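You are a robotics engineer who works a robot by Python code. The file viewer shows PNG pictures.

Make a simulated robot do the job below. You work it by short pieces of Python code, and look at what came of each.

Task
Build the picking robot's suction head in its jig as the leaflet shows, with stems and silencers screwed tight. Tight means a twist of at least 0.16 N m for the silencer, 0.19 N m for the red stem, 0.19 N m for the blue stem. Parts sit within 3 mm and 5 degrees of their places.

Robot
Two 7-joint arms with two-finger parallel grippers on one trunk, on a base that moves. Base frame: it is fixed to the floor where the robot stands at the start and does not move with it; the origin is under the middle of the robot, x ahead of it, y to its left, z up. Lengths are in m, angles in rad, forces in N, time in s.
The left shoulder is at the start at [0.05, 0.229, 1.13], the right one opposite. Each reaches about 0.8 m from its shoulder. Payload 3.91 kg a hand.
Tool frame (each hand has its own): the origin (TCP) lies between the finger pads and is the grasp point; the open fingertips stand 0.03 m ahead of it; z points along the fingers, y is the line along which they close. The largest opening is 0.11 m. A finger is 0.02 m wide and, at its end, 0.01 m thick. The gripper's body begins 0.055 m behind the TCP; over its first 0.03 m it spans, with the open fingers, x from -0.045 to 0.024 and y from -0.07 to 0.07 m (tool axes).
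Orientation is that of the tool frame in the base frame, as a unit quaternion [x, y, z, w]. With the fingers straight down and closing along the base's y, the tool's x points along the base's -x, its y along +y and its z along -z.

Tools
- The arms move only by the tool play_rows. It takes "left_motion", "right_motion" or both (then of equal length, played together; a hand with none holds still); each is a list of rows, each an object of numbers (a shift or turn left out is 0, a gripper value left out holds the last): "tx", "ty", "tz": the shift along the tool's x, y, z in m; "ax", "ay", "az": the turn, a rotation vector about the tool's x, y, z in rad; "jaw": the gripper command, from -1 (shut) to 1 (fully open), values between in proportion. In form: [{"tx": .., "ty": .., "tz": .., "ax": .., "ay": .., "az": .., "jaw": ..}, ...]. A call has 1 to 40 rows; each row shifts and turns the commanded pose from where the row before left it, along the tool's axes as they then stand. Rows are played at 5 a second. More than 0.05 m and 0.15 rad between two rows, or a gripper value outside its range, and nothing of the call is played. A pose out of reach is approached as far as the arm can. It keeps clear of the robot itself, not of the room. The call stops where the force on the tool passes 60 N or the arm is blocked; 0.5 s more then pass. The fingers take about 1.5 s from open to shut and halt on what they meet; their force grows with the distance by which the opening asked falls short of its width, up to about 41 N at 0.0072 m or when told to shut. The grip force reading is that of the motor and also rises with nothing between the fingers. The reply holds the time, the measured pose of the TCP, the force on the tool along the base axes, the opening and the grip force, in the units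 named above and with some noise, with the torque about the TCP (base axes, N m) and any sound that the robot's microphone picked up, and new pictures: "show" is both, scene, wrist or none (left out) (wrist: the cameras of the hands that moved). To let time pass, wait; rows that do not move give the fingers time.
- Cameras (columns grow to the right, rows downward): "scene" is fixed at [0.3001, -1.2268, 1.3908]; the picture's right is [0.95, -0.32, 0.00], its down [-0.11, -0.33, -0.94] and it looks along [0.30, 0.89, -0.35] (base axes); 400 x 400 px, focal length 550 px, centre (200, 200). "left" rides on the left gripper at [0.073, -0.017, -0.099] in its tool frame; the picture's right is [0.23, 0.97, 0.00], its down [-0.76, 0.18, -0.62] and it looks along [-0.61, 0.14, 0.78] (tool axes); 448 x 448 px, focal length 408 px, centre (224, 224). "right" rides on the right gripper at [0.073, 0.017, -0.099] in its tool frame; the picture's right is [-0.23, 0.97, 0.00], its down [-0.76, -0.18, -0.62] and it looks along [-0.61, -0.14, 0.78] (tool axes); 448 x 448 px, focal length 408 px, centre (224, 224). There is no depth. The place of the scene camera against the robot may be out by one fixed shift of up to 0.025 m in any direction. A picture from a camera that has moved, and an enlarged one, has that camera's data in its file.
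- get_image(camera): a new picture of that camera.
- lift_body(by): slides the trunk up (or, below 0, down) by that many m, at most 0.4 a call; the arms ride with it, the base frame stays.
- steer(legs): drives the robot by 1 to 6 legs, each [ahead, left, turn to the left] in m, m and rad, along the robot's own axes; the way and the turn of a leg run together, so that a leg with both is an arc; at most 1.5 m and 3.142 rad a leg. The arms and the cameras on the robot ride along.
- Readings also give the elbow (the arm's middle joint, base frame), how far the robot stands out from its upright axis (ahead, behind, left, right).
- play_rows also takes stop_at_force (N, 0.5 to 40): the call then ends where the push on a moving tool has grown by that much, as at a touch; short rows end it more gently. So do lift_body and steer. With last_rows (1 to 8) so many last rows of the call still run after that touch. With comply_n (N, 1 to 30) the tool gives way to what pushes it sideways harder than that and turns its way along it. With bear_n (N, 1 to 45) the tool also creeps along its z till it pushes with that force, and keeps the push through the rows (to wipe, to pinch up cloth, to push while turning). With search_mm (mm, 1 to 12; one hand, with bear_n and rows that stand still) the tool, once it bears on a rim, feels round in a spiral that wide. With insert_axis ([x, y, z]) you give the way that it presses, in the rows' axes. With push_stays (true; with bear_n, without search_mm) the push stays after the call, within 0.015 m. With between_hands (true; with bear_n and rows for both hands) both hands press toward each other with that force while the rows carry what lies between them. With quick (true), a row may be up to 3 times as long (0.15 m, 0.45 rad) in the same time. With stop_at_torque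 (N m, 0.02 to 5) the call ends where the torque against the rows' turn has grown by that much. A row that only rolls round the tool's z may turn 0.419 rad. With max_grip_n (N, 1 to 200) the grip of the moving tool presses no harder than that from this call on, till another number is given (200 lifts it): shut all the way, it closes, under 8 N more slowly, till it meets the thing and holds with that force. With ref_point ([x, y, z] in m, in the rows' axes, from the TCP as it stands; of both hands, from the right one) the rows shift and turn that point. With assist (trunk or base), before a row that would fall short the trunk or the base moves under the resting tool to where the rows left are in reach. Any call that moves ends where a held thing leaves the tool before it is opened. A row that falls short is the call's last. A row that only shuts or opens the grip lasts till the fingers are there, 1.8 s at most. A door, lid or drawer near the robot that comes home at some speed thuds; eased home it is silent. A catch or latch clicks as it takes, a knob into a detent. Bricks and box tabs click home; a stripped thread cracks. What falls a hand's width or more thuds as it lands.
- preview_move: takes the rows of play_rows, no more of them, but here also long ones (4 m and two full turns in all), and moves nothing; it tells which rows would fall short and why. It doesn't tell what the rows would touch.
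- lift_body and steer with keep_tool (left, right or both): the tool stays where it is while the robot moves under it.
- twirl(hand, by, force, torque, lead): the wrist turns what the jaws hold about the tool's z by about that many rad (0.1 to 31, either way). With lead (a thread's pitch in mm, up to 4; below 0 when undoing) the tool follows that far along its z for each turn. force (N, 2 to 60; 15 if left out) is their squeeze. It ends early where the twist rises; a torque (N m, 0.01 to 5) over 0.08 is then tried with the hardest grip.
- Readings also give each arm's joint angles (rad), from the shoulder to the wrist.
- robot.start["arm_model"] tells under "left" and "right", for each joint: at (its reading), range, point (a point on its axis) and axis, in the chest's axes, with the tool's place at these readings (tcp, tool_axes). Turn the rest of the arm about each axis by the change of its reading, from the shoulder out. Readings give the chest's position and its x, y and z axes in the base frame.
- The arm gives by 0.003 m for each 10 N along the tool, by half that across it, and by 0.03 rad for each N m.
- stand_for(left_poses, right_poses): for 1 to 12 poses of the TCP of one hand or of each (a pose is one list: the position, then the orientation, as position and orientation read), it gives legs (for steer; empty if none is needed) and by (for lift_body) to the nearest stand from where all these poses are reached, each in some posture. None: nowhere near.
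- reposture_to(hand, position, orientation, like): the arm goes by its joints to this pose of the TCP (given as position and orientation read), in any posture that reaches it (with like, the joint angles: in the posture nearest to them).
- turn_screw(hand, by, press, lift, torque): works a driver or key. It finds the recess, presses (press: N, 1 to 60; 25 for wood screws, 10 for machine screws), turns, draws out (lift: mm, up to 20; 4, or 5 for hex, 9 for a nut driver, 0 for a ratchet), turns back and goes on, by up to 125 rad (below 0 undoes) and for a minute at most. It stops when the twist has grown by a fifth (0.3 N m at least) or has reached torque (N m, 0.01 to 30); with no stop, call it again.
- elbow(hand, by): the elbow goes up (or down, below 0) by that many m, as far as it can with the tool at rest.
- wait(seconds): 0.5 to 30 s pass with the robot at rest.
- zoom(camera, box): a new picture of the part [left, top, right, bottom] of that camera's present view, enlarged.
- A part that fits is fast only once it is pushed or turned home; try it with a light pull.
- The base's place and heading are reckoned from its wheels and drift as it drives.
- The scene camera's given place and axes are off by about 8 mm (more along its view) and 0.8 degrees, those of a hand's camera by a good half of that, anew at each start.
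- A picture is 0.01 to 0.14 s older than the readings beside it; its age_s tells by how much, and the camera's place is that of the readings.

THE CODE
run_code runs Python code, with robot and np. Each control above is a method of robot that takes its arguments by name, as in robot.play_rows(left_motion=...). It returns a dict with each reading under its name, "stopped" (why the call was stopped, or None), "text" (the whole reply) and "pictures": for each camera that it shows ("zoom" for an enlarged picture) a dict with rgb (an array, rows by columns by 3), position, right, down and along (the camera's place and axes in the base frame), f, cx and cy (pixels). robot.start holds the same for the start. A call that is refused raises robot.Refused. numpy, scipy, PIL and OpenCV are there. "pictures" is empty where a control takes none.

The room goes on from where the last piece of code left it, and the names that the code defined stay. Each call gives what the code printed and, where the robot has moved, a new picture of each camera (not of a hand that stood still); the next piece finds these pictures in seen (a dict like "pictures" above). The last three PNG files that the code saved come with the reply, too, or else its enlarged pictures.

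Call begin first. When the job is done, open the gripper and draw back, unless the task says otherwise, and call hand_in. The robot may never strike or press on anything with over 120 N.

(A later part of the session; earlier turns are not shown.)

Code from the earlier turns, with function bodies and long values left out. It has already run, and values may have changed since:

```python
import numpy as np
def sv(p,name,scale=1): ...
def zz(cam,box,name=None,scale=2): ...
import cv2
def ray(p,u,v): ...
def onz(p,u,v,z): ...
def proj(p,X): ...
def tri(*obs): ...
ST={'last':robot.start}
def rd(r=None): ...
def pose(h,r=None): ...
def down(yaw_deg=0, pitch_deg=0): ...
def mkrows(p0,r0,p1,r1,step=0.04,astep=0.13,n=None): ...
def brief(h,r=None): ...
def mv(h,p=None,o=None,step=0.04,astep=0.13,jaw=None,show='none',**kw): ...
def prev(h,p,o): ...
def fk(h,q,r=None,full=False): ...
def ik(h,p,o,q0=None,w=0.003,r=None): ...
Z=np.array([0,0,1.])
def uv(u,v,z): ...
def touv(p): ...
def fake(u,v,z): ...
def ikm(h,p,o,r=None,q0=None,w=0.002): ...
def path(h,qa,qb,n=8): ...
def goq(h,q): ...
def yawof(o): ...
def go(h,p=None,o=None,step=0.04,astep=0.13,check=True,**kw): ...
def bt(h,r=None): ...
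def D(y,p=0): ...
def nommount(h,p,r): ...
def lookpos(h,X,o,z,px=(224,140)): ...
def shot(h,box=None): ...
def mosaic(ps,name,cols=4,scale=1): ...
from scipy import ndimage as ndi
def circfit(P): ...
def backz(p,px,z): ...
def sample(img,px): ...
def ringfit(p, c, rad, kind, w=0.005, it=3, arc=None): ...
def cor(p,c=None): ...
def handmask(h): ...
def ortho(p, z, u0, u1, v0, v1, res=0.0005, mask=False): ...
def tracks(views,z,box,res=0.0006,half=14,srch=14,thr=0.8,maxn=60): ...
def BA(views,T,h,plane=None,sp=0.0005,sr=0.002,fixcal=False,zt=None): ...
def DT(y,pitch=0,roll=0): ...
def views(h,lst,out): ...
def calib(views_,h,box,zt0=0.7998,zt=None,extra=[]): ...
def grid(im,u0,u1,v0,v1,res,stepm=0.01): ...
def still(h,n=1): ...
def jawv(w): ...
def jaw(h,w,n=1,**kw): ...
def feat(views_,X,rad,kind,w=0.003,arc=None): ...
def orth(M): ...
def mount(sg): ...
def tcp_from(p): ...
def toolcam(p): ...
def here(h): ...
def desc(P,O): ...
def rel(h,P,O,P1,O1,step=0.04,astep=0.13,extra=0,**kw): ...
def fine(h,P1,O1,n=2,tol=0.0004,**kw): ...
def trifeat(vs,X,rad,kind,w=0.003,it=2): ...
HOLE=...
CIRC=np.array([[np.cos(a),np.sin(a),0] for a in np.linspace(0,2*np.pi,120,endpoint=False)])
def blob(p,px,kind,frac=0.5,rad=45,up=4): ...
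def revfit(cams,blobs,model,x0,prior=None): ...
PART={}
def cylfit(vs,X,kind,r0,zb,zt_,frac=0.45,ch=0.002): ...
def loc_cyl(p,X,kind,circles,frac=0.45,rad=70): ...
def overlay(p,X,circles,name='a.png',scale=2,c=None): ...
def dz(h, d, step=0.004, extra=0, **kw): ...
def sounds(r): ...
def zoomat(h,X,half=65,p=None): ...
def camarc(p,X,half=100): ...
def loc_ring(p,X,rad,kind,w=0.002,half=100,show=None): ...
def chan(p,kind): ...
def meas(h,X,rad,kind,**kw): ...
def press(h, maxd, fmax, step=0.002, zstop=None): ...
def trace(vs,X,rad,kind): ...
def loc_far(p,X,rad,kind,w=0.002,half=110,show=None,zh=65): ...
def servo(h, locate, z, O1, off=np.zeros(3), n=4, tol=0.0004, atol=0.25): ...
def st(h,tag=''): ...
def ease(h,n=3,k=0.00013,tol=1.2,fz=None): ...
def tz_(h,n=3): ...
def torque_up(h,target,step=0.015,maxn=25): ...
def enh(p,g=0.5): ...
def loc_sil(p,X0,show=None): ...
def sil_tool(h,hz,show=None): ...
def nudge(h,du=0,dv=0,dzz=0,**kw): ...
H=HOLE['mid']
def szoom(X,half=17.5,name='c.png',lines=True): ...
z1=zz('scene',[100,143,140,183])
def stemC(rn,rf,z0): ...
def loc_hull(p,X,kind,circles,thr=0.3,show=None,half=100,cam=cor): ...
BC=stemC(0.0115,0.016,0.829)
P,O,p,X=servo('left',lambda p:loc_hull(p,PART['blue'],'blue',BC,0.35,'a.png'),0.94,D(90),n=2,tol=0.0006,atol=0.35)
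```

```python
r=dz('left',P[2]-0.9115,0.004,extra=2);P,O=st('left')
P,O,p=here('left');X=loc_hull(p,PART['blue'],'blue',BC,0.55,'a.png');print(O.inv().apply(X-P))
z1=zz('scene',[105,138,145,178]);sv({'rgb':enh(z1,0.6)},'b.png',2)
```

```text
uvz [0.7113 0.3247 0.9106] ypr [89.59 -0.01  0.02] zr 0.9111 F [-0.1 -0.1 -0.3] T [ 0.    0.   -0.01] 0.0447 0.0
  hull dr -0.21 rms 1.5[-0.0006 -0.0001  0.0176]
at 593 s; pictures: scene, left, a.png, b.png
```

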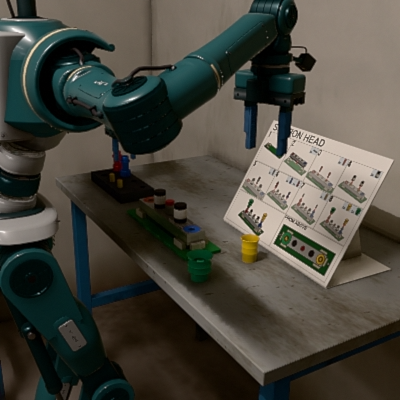

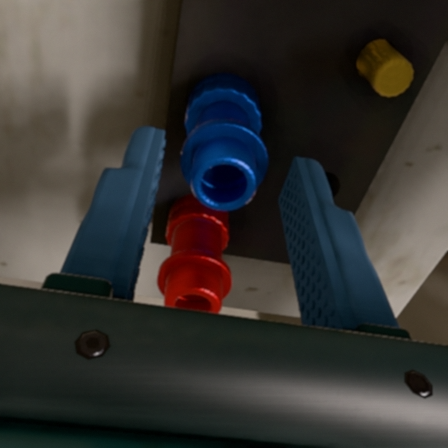

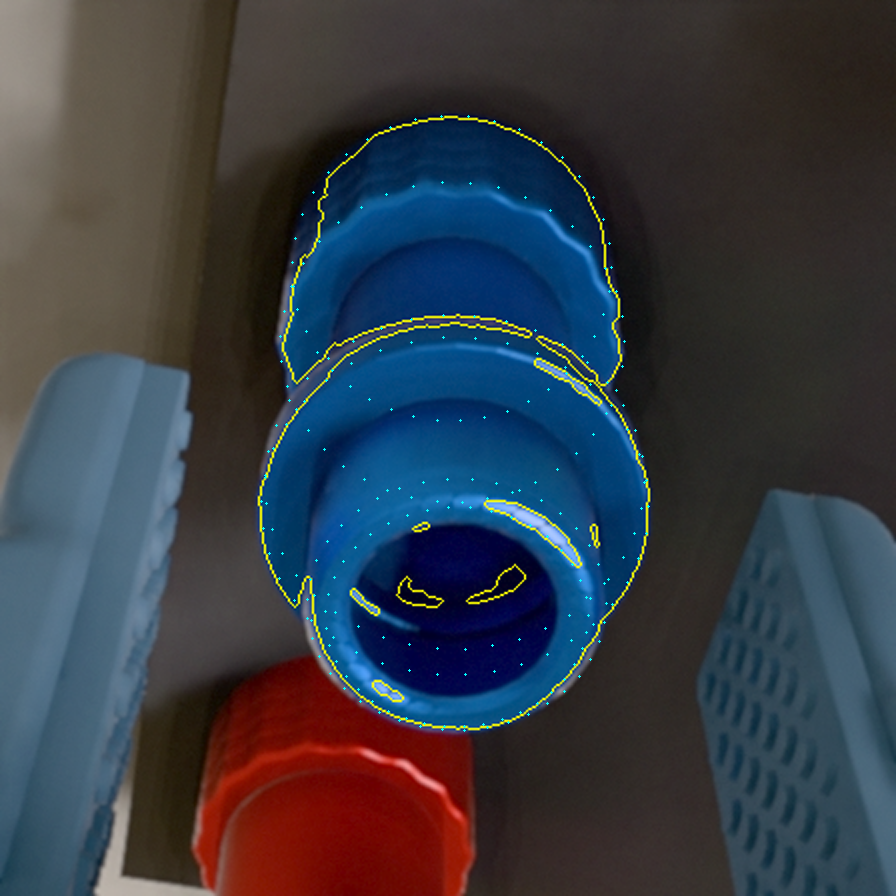

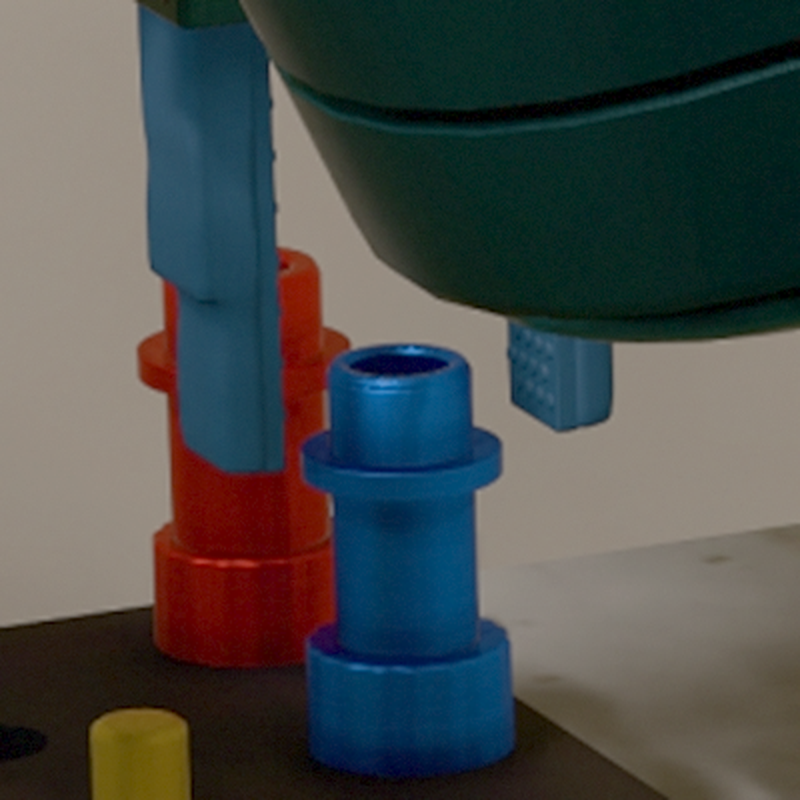

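```python
r=jaw('left',0,2,max_grip_n=200);Pg,Og=st('left')
r=dz('left',-0.04,0.004,extra=2,stop_at_force=15);P,O=st('left')
hz=Pg[2]-0.829
def toolC(C,zt): return [(r_,zt-z) for r_,z in C]
pz=shot('left',[130,50,320,240]);overlay(pz,[-0.0006,0],toolC(BC,Pg[2]),'a.png',2,toolcam(pz))
go('left',[P[0],P[1],1.03],D(90))
H=HOLE['blue']
go('left',[H[0],H[1],1.03],D(90));go('left',[H[0],H[1],0.975],D(90),step=0.02);print(ST['last']['left_joint angles'],touv(ST['last']['left_elbow']))
szoom(H+Z*0.05,35,'b.png')
```

```text
uvz [0.7117 0.3239 0.9115] ypr [89.58 -0.02  0.25] zr 0.9111 F [-0.5  0.3  0. ] T [0.01 0.03 0.  ] 0.0212 40.7
 uvz [0.7113 0.324  0.9511] ypr [89.57 -0.12  0.25] zr 0.9501 F [-1.1 -0.2 -0.1] T [-0.01 -0.01  0.  ] 0.0212 41.3
[1.447, -0.127, -1.662, 1.532, -1.688, 1.492, 0.098] [0.6717 0.1058 1.1904]
at 601 s; pictures: scene, left, a.png, b.png
```

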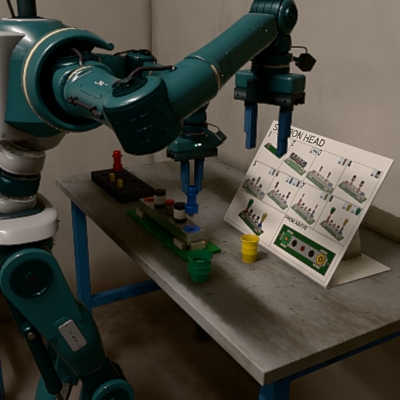

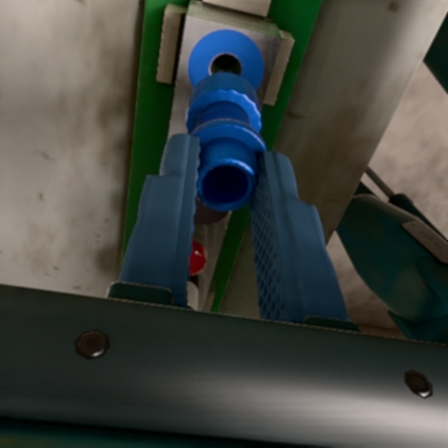

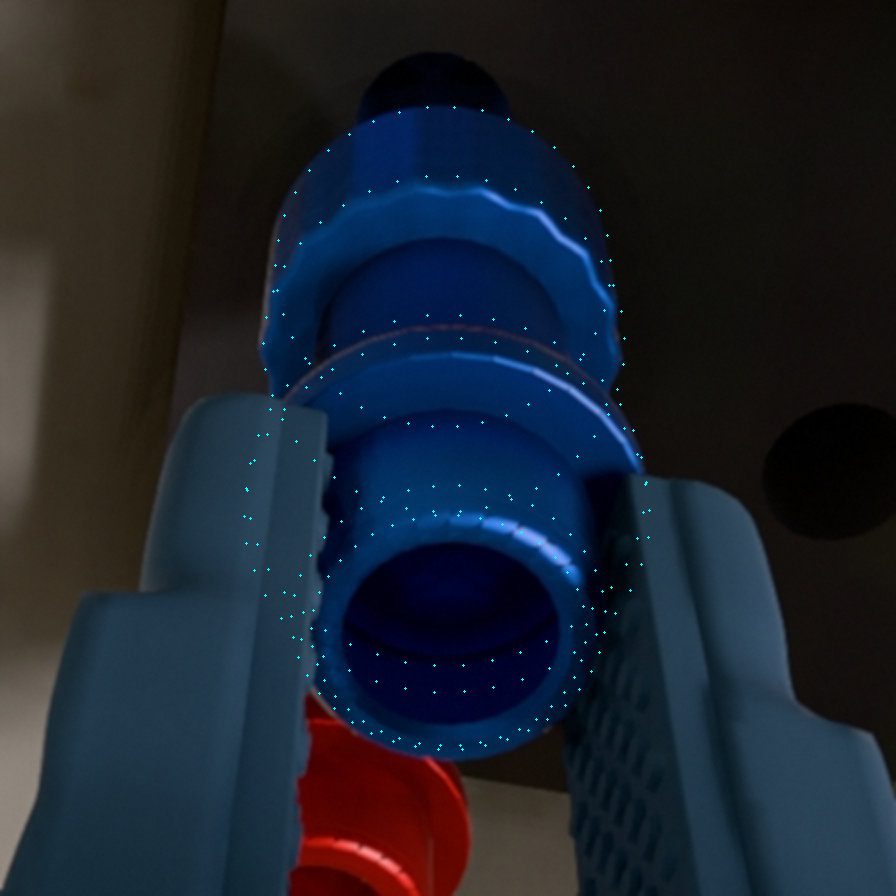

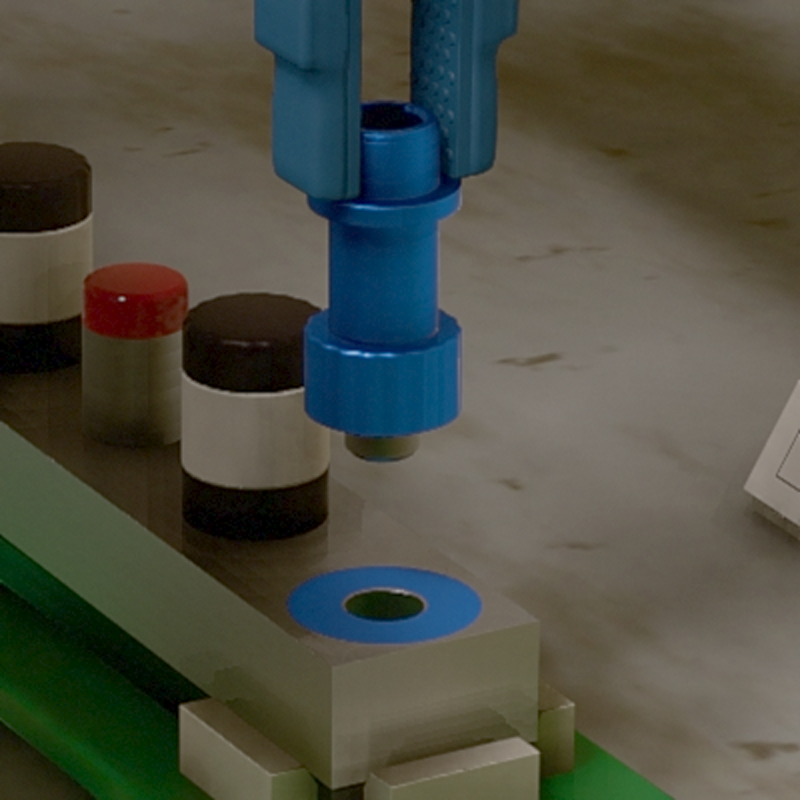

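```python
P,O,p,X=servo('left',lambda p:loc_ring(p,H-Z*0.001,0.020,'blue',0.002,75,'a.png'),0.951,D(90),off=np.array([-0.0001,-0.0003,0]),n=3,tol=0.0005,atol=0.35)
szoom(H+Z*0.015,17.5,'b.png')
```

```text
ring r 0.0203 sd 0.00003 n 70 servo [ 0.6635 -0.1953  0.851 ] e(tool) [3.91 0.53] dz -22.4 ang [ 0.03 -0.15 -0.07]
  ring r 0.0203 sd 0.00003 n 70 servo [ 0.6624 -0.195   0.851 ] e(tool) [-1.2  -1.19] dz -1.6 ang [ 0.   -0.15 -0.1 ]
  ring r 0.0204 sd 0.00003 n 70 servo [ 0.6627 -0.1935  0.851 ] e(tool) [-0.74  0.09] dz -1.5 ang [-0.03 -0.23 -0.13]
  ring r 0.0204 sd 0.00003 n 70 servo [ 0.6626 -0.1958  0.851 ] e(tool) [-0.33 -0.91] dz 0.4 ang [ 0.03 -0.21 -0.08]
at 603 s; pictures: scene, left, a.png, b.png
```

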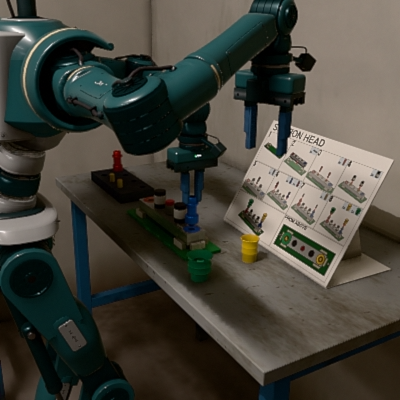

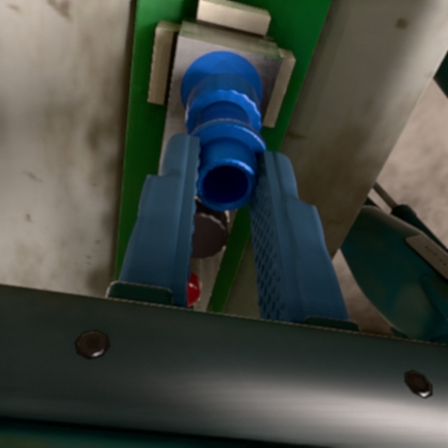

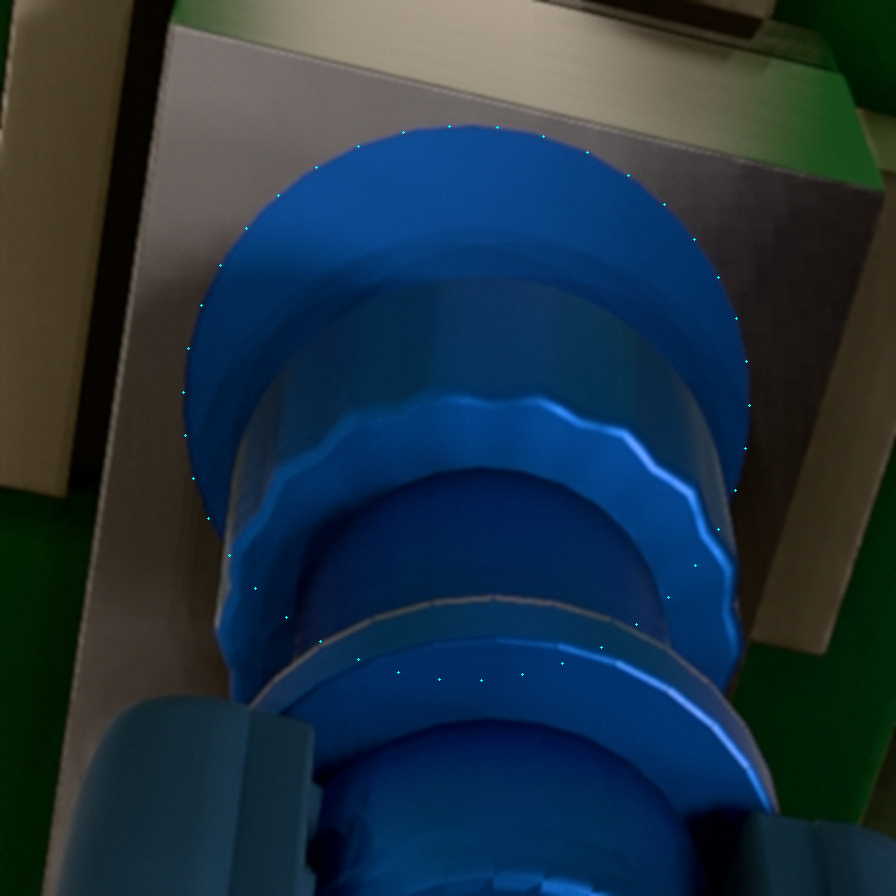

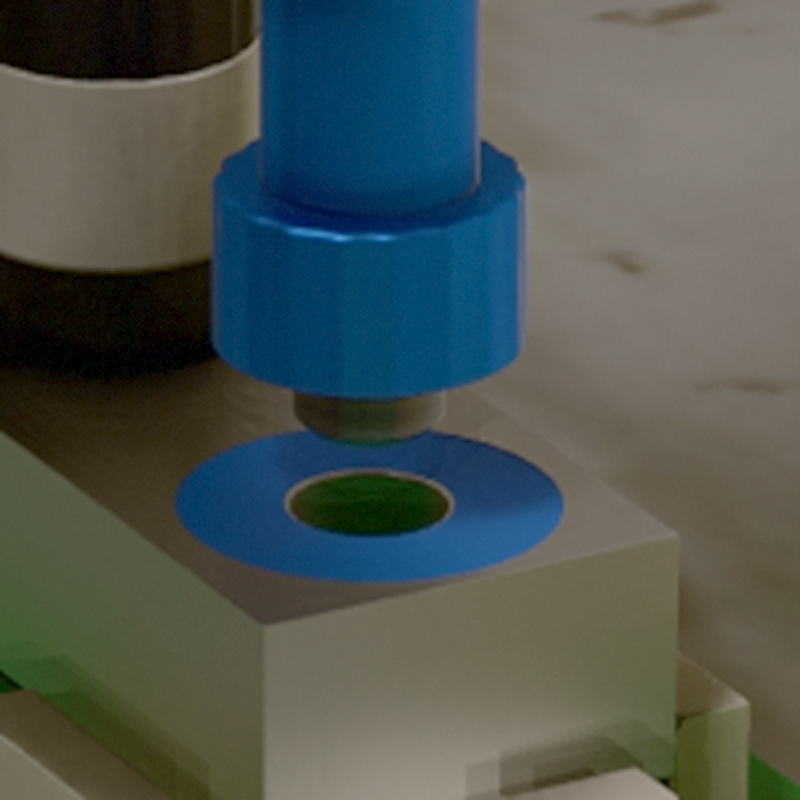

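```python
nudge('left',0.0006,0.0008,-0.003)
r=dz('left',0.018,0.0015,stop_at_force=3);P,O=st('left')
szoom(H+Z*0.015,17.5,'a.png')
rd(robot.play_rows(left_motion=[{}]*8,bear_n=4));st('left')
szoom(H+Z*0.015,17.5,'b.png')
```

```text
STOPPED: stopped in row 7 (left hand): the force on the tool changed by as much as was asked; the commanded pose now li
 uvz [ 0.6637 -0.1938  0.9396] ypr [90.14 -0.03  0.34] zr 0.9396 F [-1.1 -0.5 -0.6] T [-0.01  0.04  0.03] 0.0212 40.7
  > stopped in row 7 (left hand): the force on the tool changed by as much as was asked; the commanded pose now lies on the row's line, as far along as the tool got
 uvz [ 0.6631 -0.1938  0.9368] ypr [90.12 -0.24  0.33] zr 0.9378 F [-0.8  1.1  4.4] T [ 0.08  0.06 -0.01] 0.0212 40.4
at 608 s; pictures: scene, left, a.png, b.png
```

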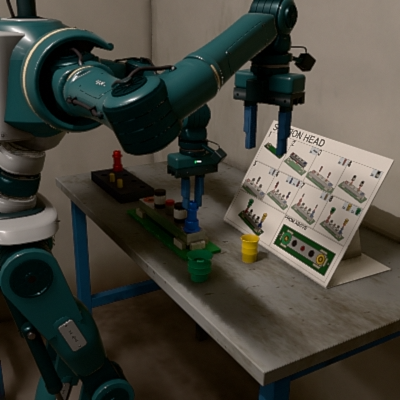

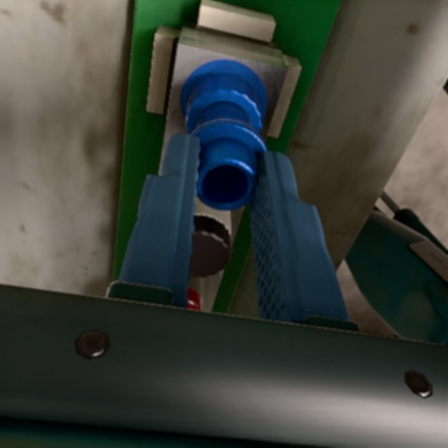

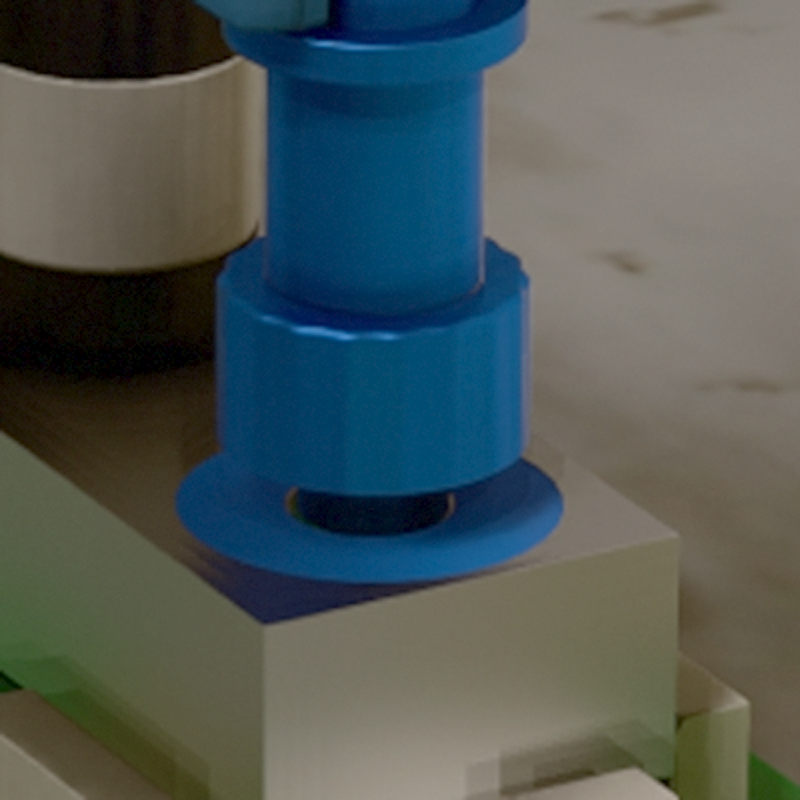

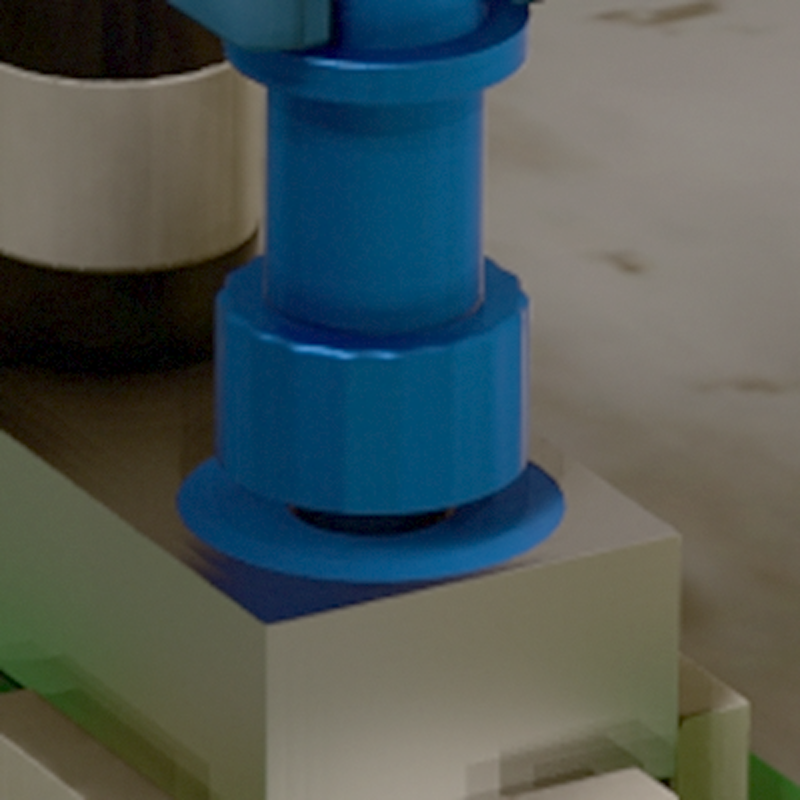

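```python
za=szoom(H+Z*0.015,17.5,None)
for i in range(3):
    r=rd(robot.play_rows(left_motion=[{'az':0.2}]*4+[{},{}],bear_n=4,stop_at_torque=0.15));st('left',i)
    if r['stopped']: break
zb=szoom(H+Z*0.015,17.5,'b.png')
def edge_y(z,x0,x1,y0,y1):
    a=np.asarray(z['rgb']).astype(float)[y0:y1,x0:x1,2].mean(1);g=-np.gradient(ndi.gaussian_filter1d(a,1));j=g.argmax();return y0+j+(g[j-1]-g[j+1])/(2*(g[j-1]-2*g[j]+g[j+1]))
print(edge_y(za,180,192,245,266),edge_y(zb,180,192,245,266))
```

```text
0 uvz [ 0.6631 -0.1944  0.937 ] ypr [43.72 -0.08  0.36] zr 0.9376 F [ 0.  -0.5  4.4] T [0.04 0.05 0.05] 0.0212 41.4
1 uvz [ 0.6631 -0.1938  0.9378] ypr [358.01  -0.05   0.31] zr 0.9374 F [-1.5  1.5  3.1] T [ 0.01 -0.02  0.  ] 0.0212 40.9
2 uvz [ 0.6627 -0.1948  0.936 ] ypr [312.16   0.03   0.15] zr 0.9376 F [-2.1  2.3  4. ] T [-0.04 -0.01  0.03] 0.0212 40.7
256.6849424201089 259.22680889992125
at 612 s; pictures: scene, left, b.png
```

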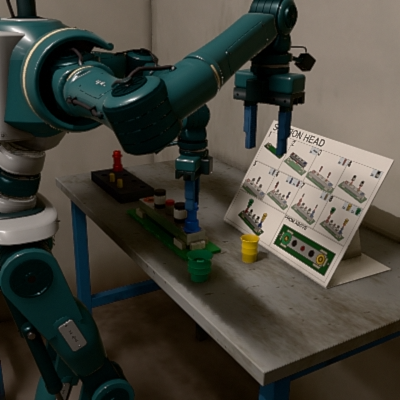

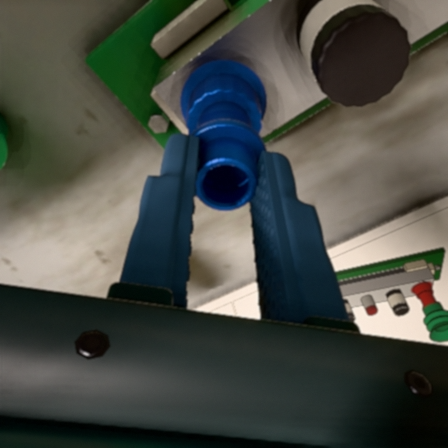

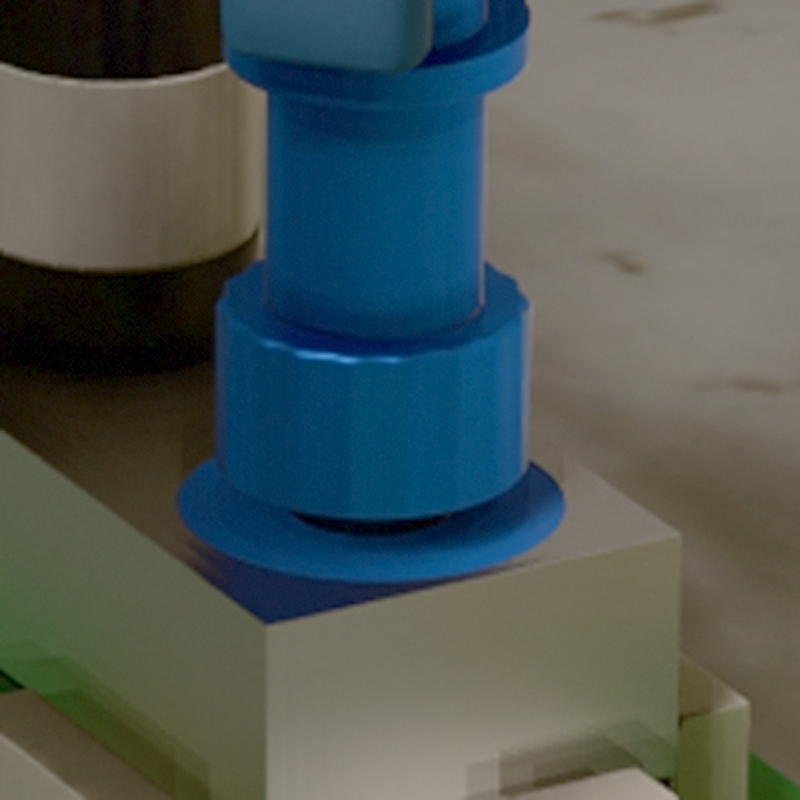

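```python
ease('left',3,fz=-0.5)
jaw('left',0.030,1);dz('left',-0.001,extra=1);st('left')
szoom(H+Z*0.035,22,'a.png')
r=rd(robot.twirl(hand='left',by=12,force=15,torque=0.25,lead=1.4));st('left');print(touv(r['left_elbow']))
szoom(H+Z*0.035,22,'b.png')
```

```text
ease F [-1.6  2.1  4.4]
  ease F [-0.2  1.   0.7]
  ease F [0.7 0.3 0.8]
 uvz [ 0.6646 -0.1939  0.9379] ypr [312.39   0.05   0.14] zr 0.9381 F [-0.3  0.3 -0.8] T [ 0.02  0.03 -0.01] 0.0299 0.2
 uvz [ 0.6645 -0.1941  0.9352] ypr [344.01  -0.13   0.19] zr 0.9357 F [ 0.1  0.3 -0.1] T [-0.01  0.    0.01] 0.0343 0.1
  > fingers rolled: 12.008
  > strokes: 5
[0.672  0.0978 1.1949]
at 662 s; pictures: scene, left, a.png, b.png
```

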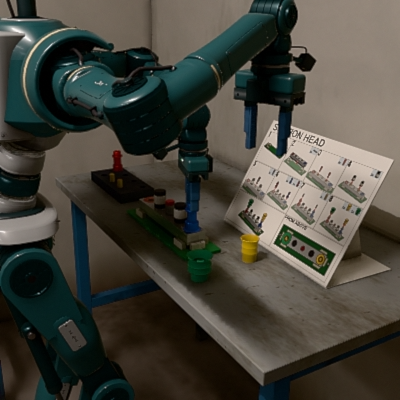

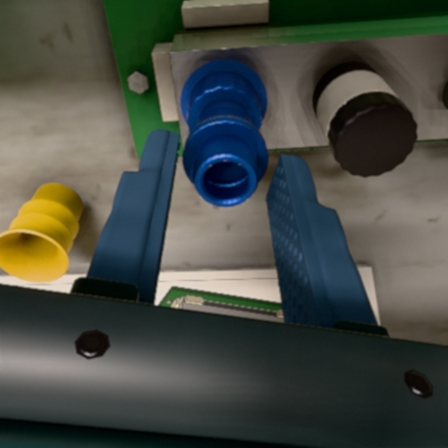

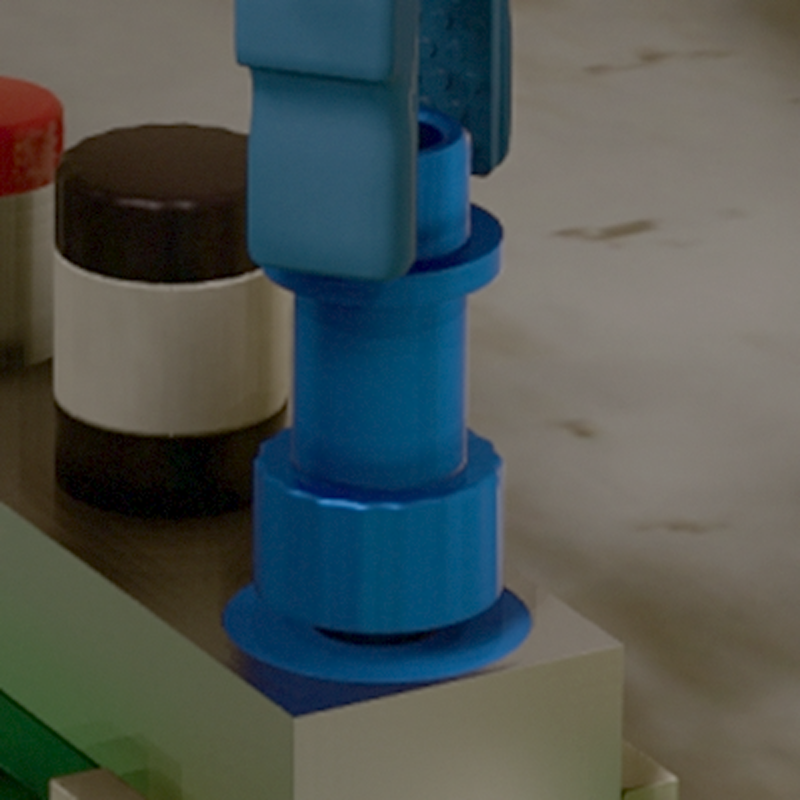

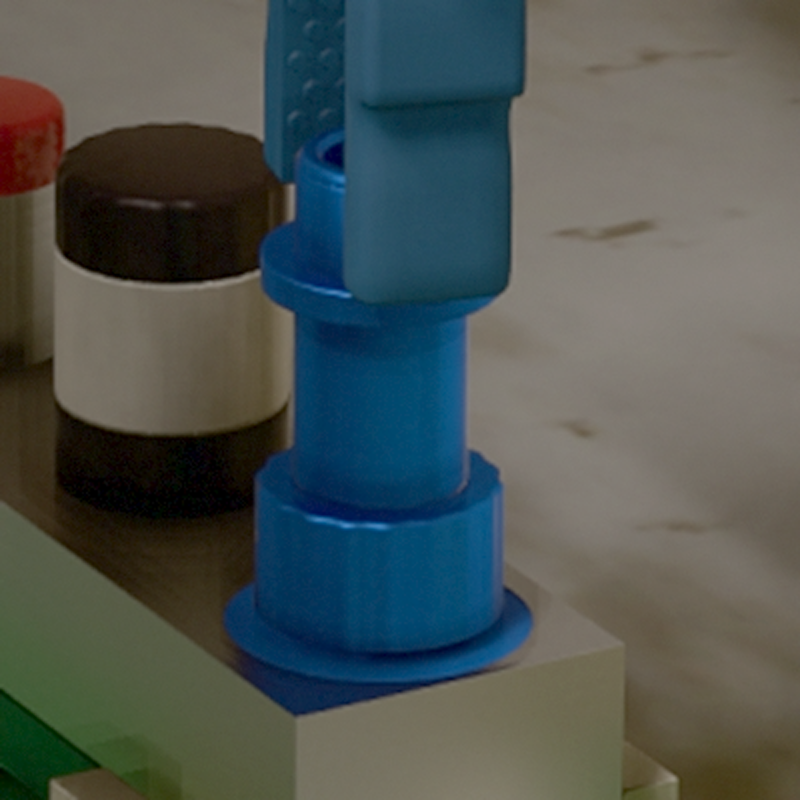

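```python
r=rd(robot.twirl(hand='left',by=16,force=15,torque=0.25,lead=1.4));st('left');print(touv(r['left_elbow']),r['left_joint angles'])
szoom(H+Z*0.035,22,'b.png')
```

```text
uvz [ 0.6625 -0.1937  0.9322] ypr [326.91  -0.23  -0.01] zr 0.9315 F [0.3 0.3 0.1] T [-0.03 -0.03  0.02] 0.0342 0.1
  > fingers rolled: 16.005
  > strokes: 6
[0.6706 0.0979 1.2015] [1.492, -0.169, -1.838, 1.487, -1.632, 1.309, -2.049]
at 720 s; pictures: scene, left, b.png
```

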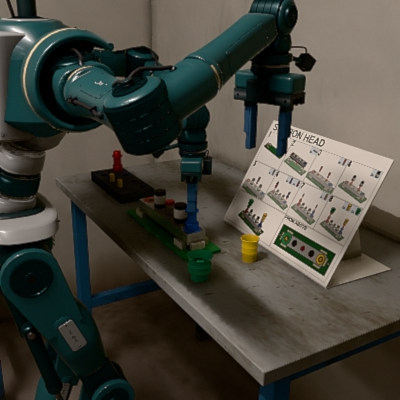

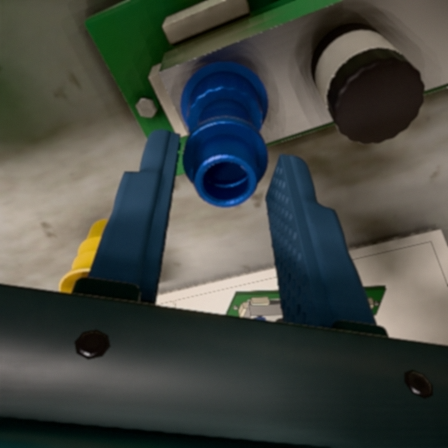

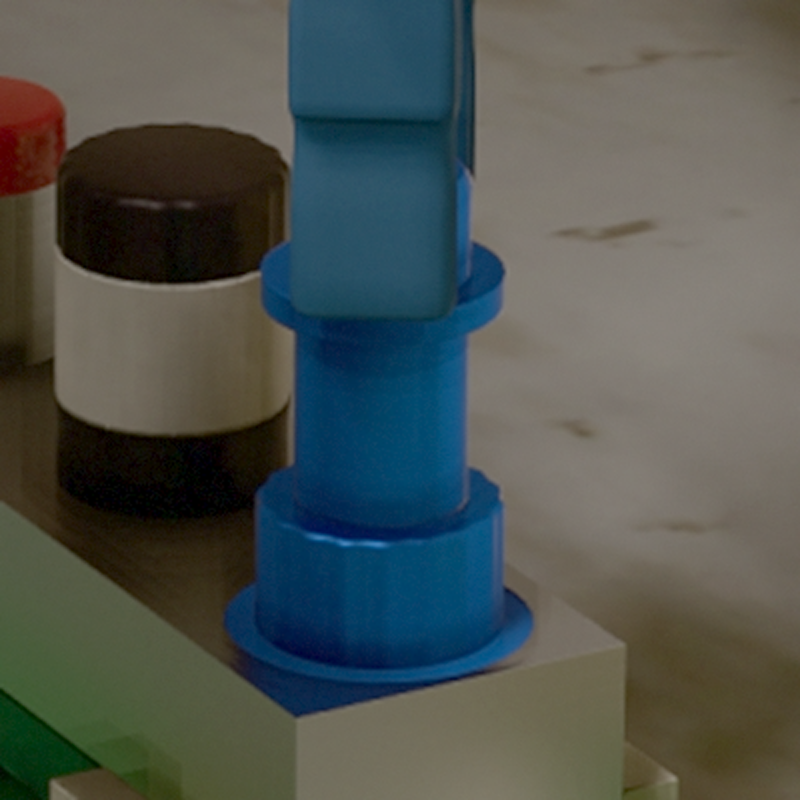

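```python
dz('left',-0.001,extra=1)
rd(robot.play_rows(left_motion=[{'az':-0.35}]*5+[{}]));st('left')
jaw('left',0,2,max_grip_n=200);st('left');ease('left',2)
za=shot('left',[170,50,280,160])
ok=torque_up('left',0.25,0.02,14);print(ok)
zb=shot('left',[170,50,280,160]);sv({'rgb':np.hstack([enh(za,0.7),enh(zb,0.7)])},'a.png',1.7)
```

```text
uvz [ 0.6634 -0.1949  0.9326] ypr [67.23 -0.11  0.1 ] zr 0.9322 F [ 0.2  1.  -0.5] T [0.04 0.   0.03] 0.0342 0.1
 uvz [ 0.6632 -0.1949  0.9326] ypr [67.22 -0.1   0.1 ] zr 0.9322 F [0.5 0.2 0. ] T [0.   0.   0.02] 0.0211 41.2
  ease F [-0.6  1.4 -0.2]
  ease F [-0.6  0.2 -0.1]
  start T [-0.004 -0.007  0.04 ] F [-0.6  0.  -0.2]
  cmd 0.020 turned 0.016 Tz 0.237 Txy [ 0.   -0.01] F [-0.1 -0.1  0.1] 0.0211
  cmd 0.040 turned 0.034 Tz 0.270 Txy [ 0.01 -0.01] F [-0.4  0.5 -0.1] 0.0211
True
at 731 s; pictures: scene, left, a.png
```

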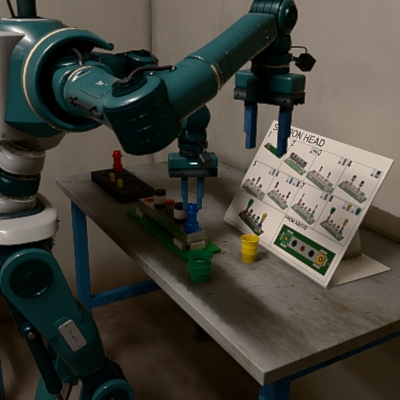

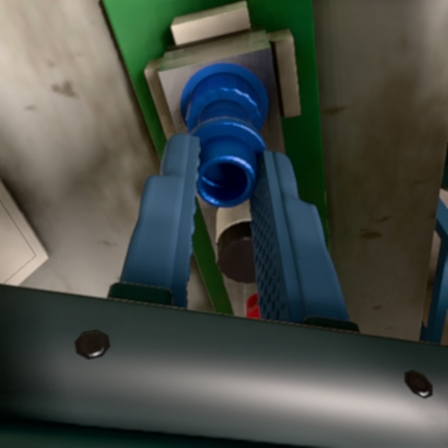

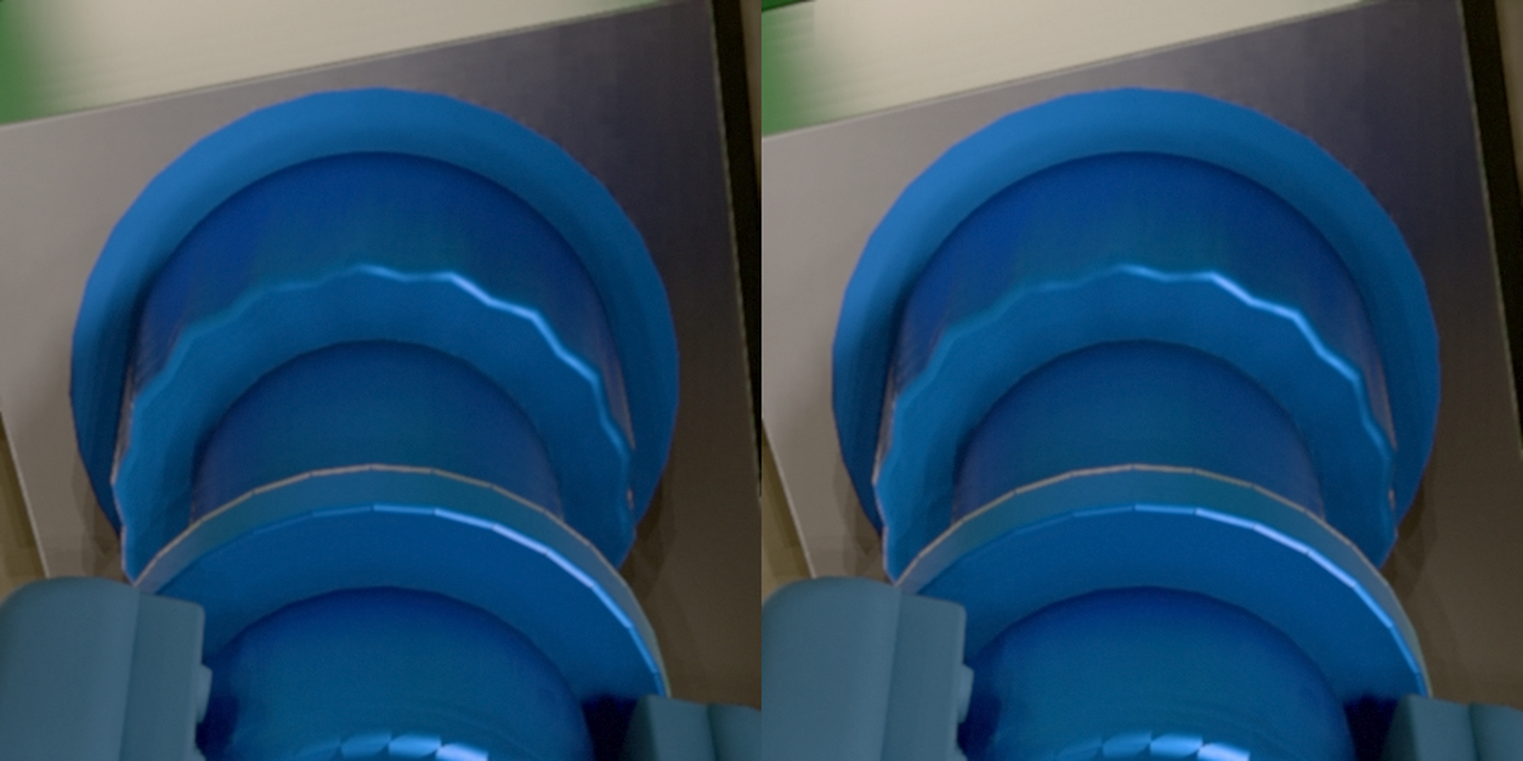

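```python
rd(robot.play_rows(left_motion=[{'az':-0.007},{}]));jaw('left',0.047,1);dz('left',-0.08,0.02)
X=PART['red'];RC=stemC(0.013,0.0175,0.829)
go('left',[X[0],X[1],1.0],D(90));go('left',[X[0],X[1],0.94],D(90))
P,O,p,X=servo('left',lambda p:loc_hull(p,PART['red'],'red',RC,0.4,'a.png'),0.94,D(90),n=3,tol=0.0005,atol=0.35)
r=dz('left',P[2]-0.912,0.004,extra=2);P,O=st('left')
P,O,p=here('left');X=loc_hull(p,PART['red'],'red',RC,0.4,'a.png');print(O.inv().apply(X-P))
z1=zz('scene',[100,133,140,173]);sv({'rgb':enh(z1,0.6)},'b.png',2)
```

```text
hull dr 0.44 rms 1.2 servo [0.7119 0.3893 0.8928] e(tool) [-2.86  1.88] dz -1.3 ang [ 0.11 -0.04  0.09]
  hull dr 0.12 rms 1.4 servo [0.7112 0.3902 0.8928] e(tool) [ 0.41 -0.77] dz 2.3 ang [0.09 0.04 0.03]
  hull dr 0.27 rms 1.2 servo [0.7118 0.3883 0.8928] e(tool) [-0.89 -0.2 ] dz -0.7 ang [0.12 0.01 0.06]
  hull dr 0.04 rms 1.5 servo [0.7105 0.3895 0.8928] e(tool) [0.96 0.11] dz 0.6 ang [ 0.11 -0.03  0.08]
 uvz [0.7109 0.3901 0.9135] ypr [90.09  0.08  0.07] zr 0.9141 F [ 0.5 -0.6  0.2] T [-0.03  0.04  0.03] 0.0468 0.1
  hull dr 0.36 rms 1.0[-0.0006 -0.      0.0207]
at 742 s; pictures: scene, left, a.png, b.png
```

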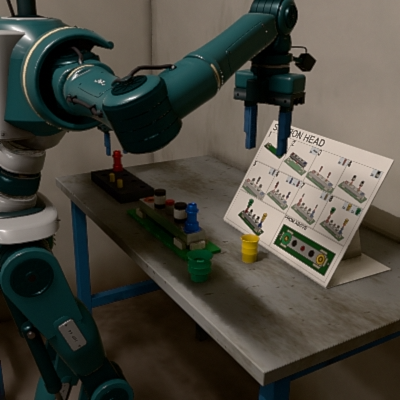

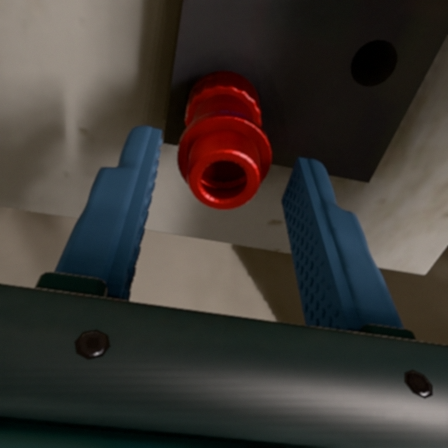

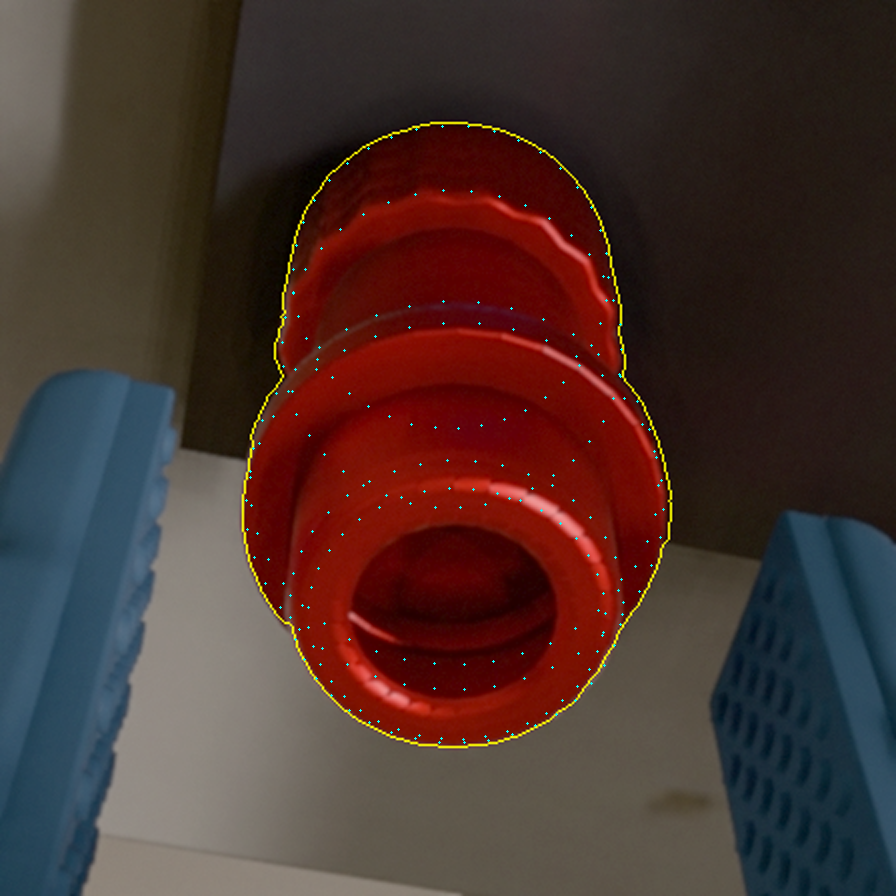

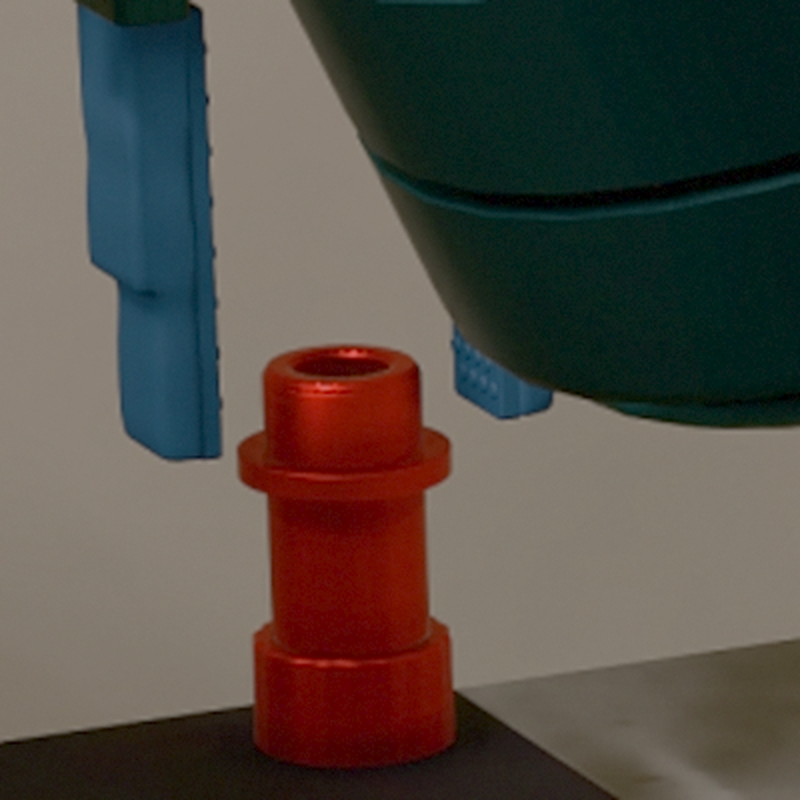

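```python
dz('left',0.002,extra=1)
r=jaw('left',0,2,max_grip_n=200);Pg,Og=st('left')
r=dz('left',-0.04,0.004,extra=2,stop_at_force=15);P,O=st('left')
go('left',[P[0],P[1],1.0],D(90))
p=shot('left');Xt=loc_hull(p,np.array([0,0,0.]),'red',toolC(RC,Pg[2])[:2]+toolC(RC,Pg[2])[4:],0.4,'c.png',cam=toolcam);print(Xt)
H=HOLE['red']
go('left',[H[0],H[1],1.0],D(90));go('left',[H[0],H[1],0.96],D(90),step=0.02)
P,O,p,X=servo('left',lambda p:loc_ring(p,H-Z*0.001,0.020,'red',0.002,75,'a.png'),0.951,D(90),off=np.array([-0.0001,-0.0001,0]),n=3,tol=0.0005,atol=0.35)
szoom(H+Z*0.025,22,'b.png')
```

```text
uvz [0.7119 0.3886 0.911 ] ypr [89.95  0.11  0.07] zr 0.9112 F [ 0.6 -0.6 -0.3] T [ 0.01  0.01 -0.01] 0.0239 40.7
 uvz [0.7119 0.3896 0.9504] ypr [89.95  0.09  0.04] zr 0.9510 F [-0.3  0.2 -0.5] T [-0.02  0.01  0.02] 0.0239 40.5
  hull dr 0.33 rms 3.7[-0.0004  0.0005  0.    ]
  ring r 0.0203 sd 0.00003 n 70 servo [0.663 0.032 0.851] e(tool) [0.18 0.44] dz -7.7 ang [ 0.13 -0.12  0.05]
  ring r 0.0203 sd 0.00003 n 70 servo [0.6616 0.0312 0.851 ] e(tool) [-0.23 -0.2 ] dz -1.1 ang [-0.04 -0.45  0.02]
  ring r 0.0203 sd 0.00003 n 70 servo [0.6629 0.0323 0.851 ] e(tool) [0.33 0.78] dz 0.2 ang [0.08 0.04 0.04]
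  ring r 0.0204 sd 0.00003 n 70 servo [0.6621 0.0321 0.851 ] e(tool) [-0.8  0.3] dz -0.7 ang [ 0.07 -0.03  0.1 ]
at 752 s; pictures: scene, left, c.png, a.png, b.png
```

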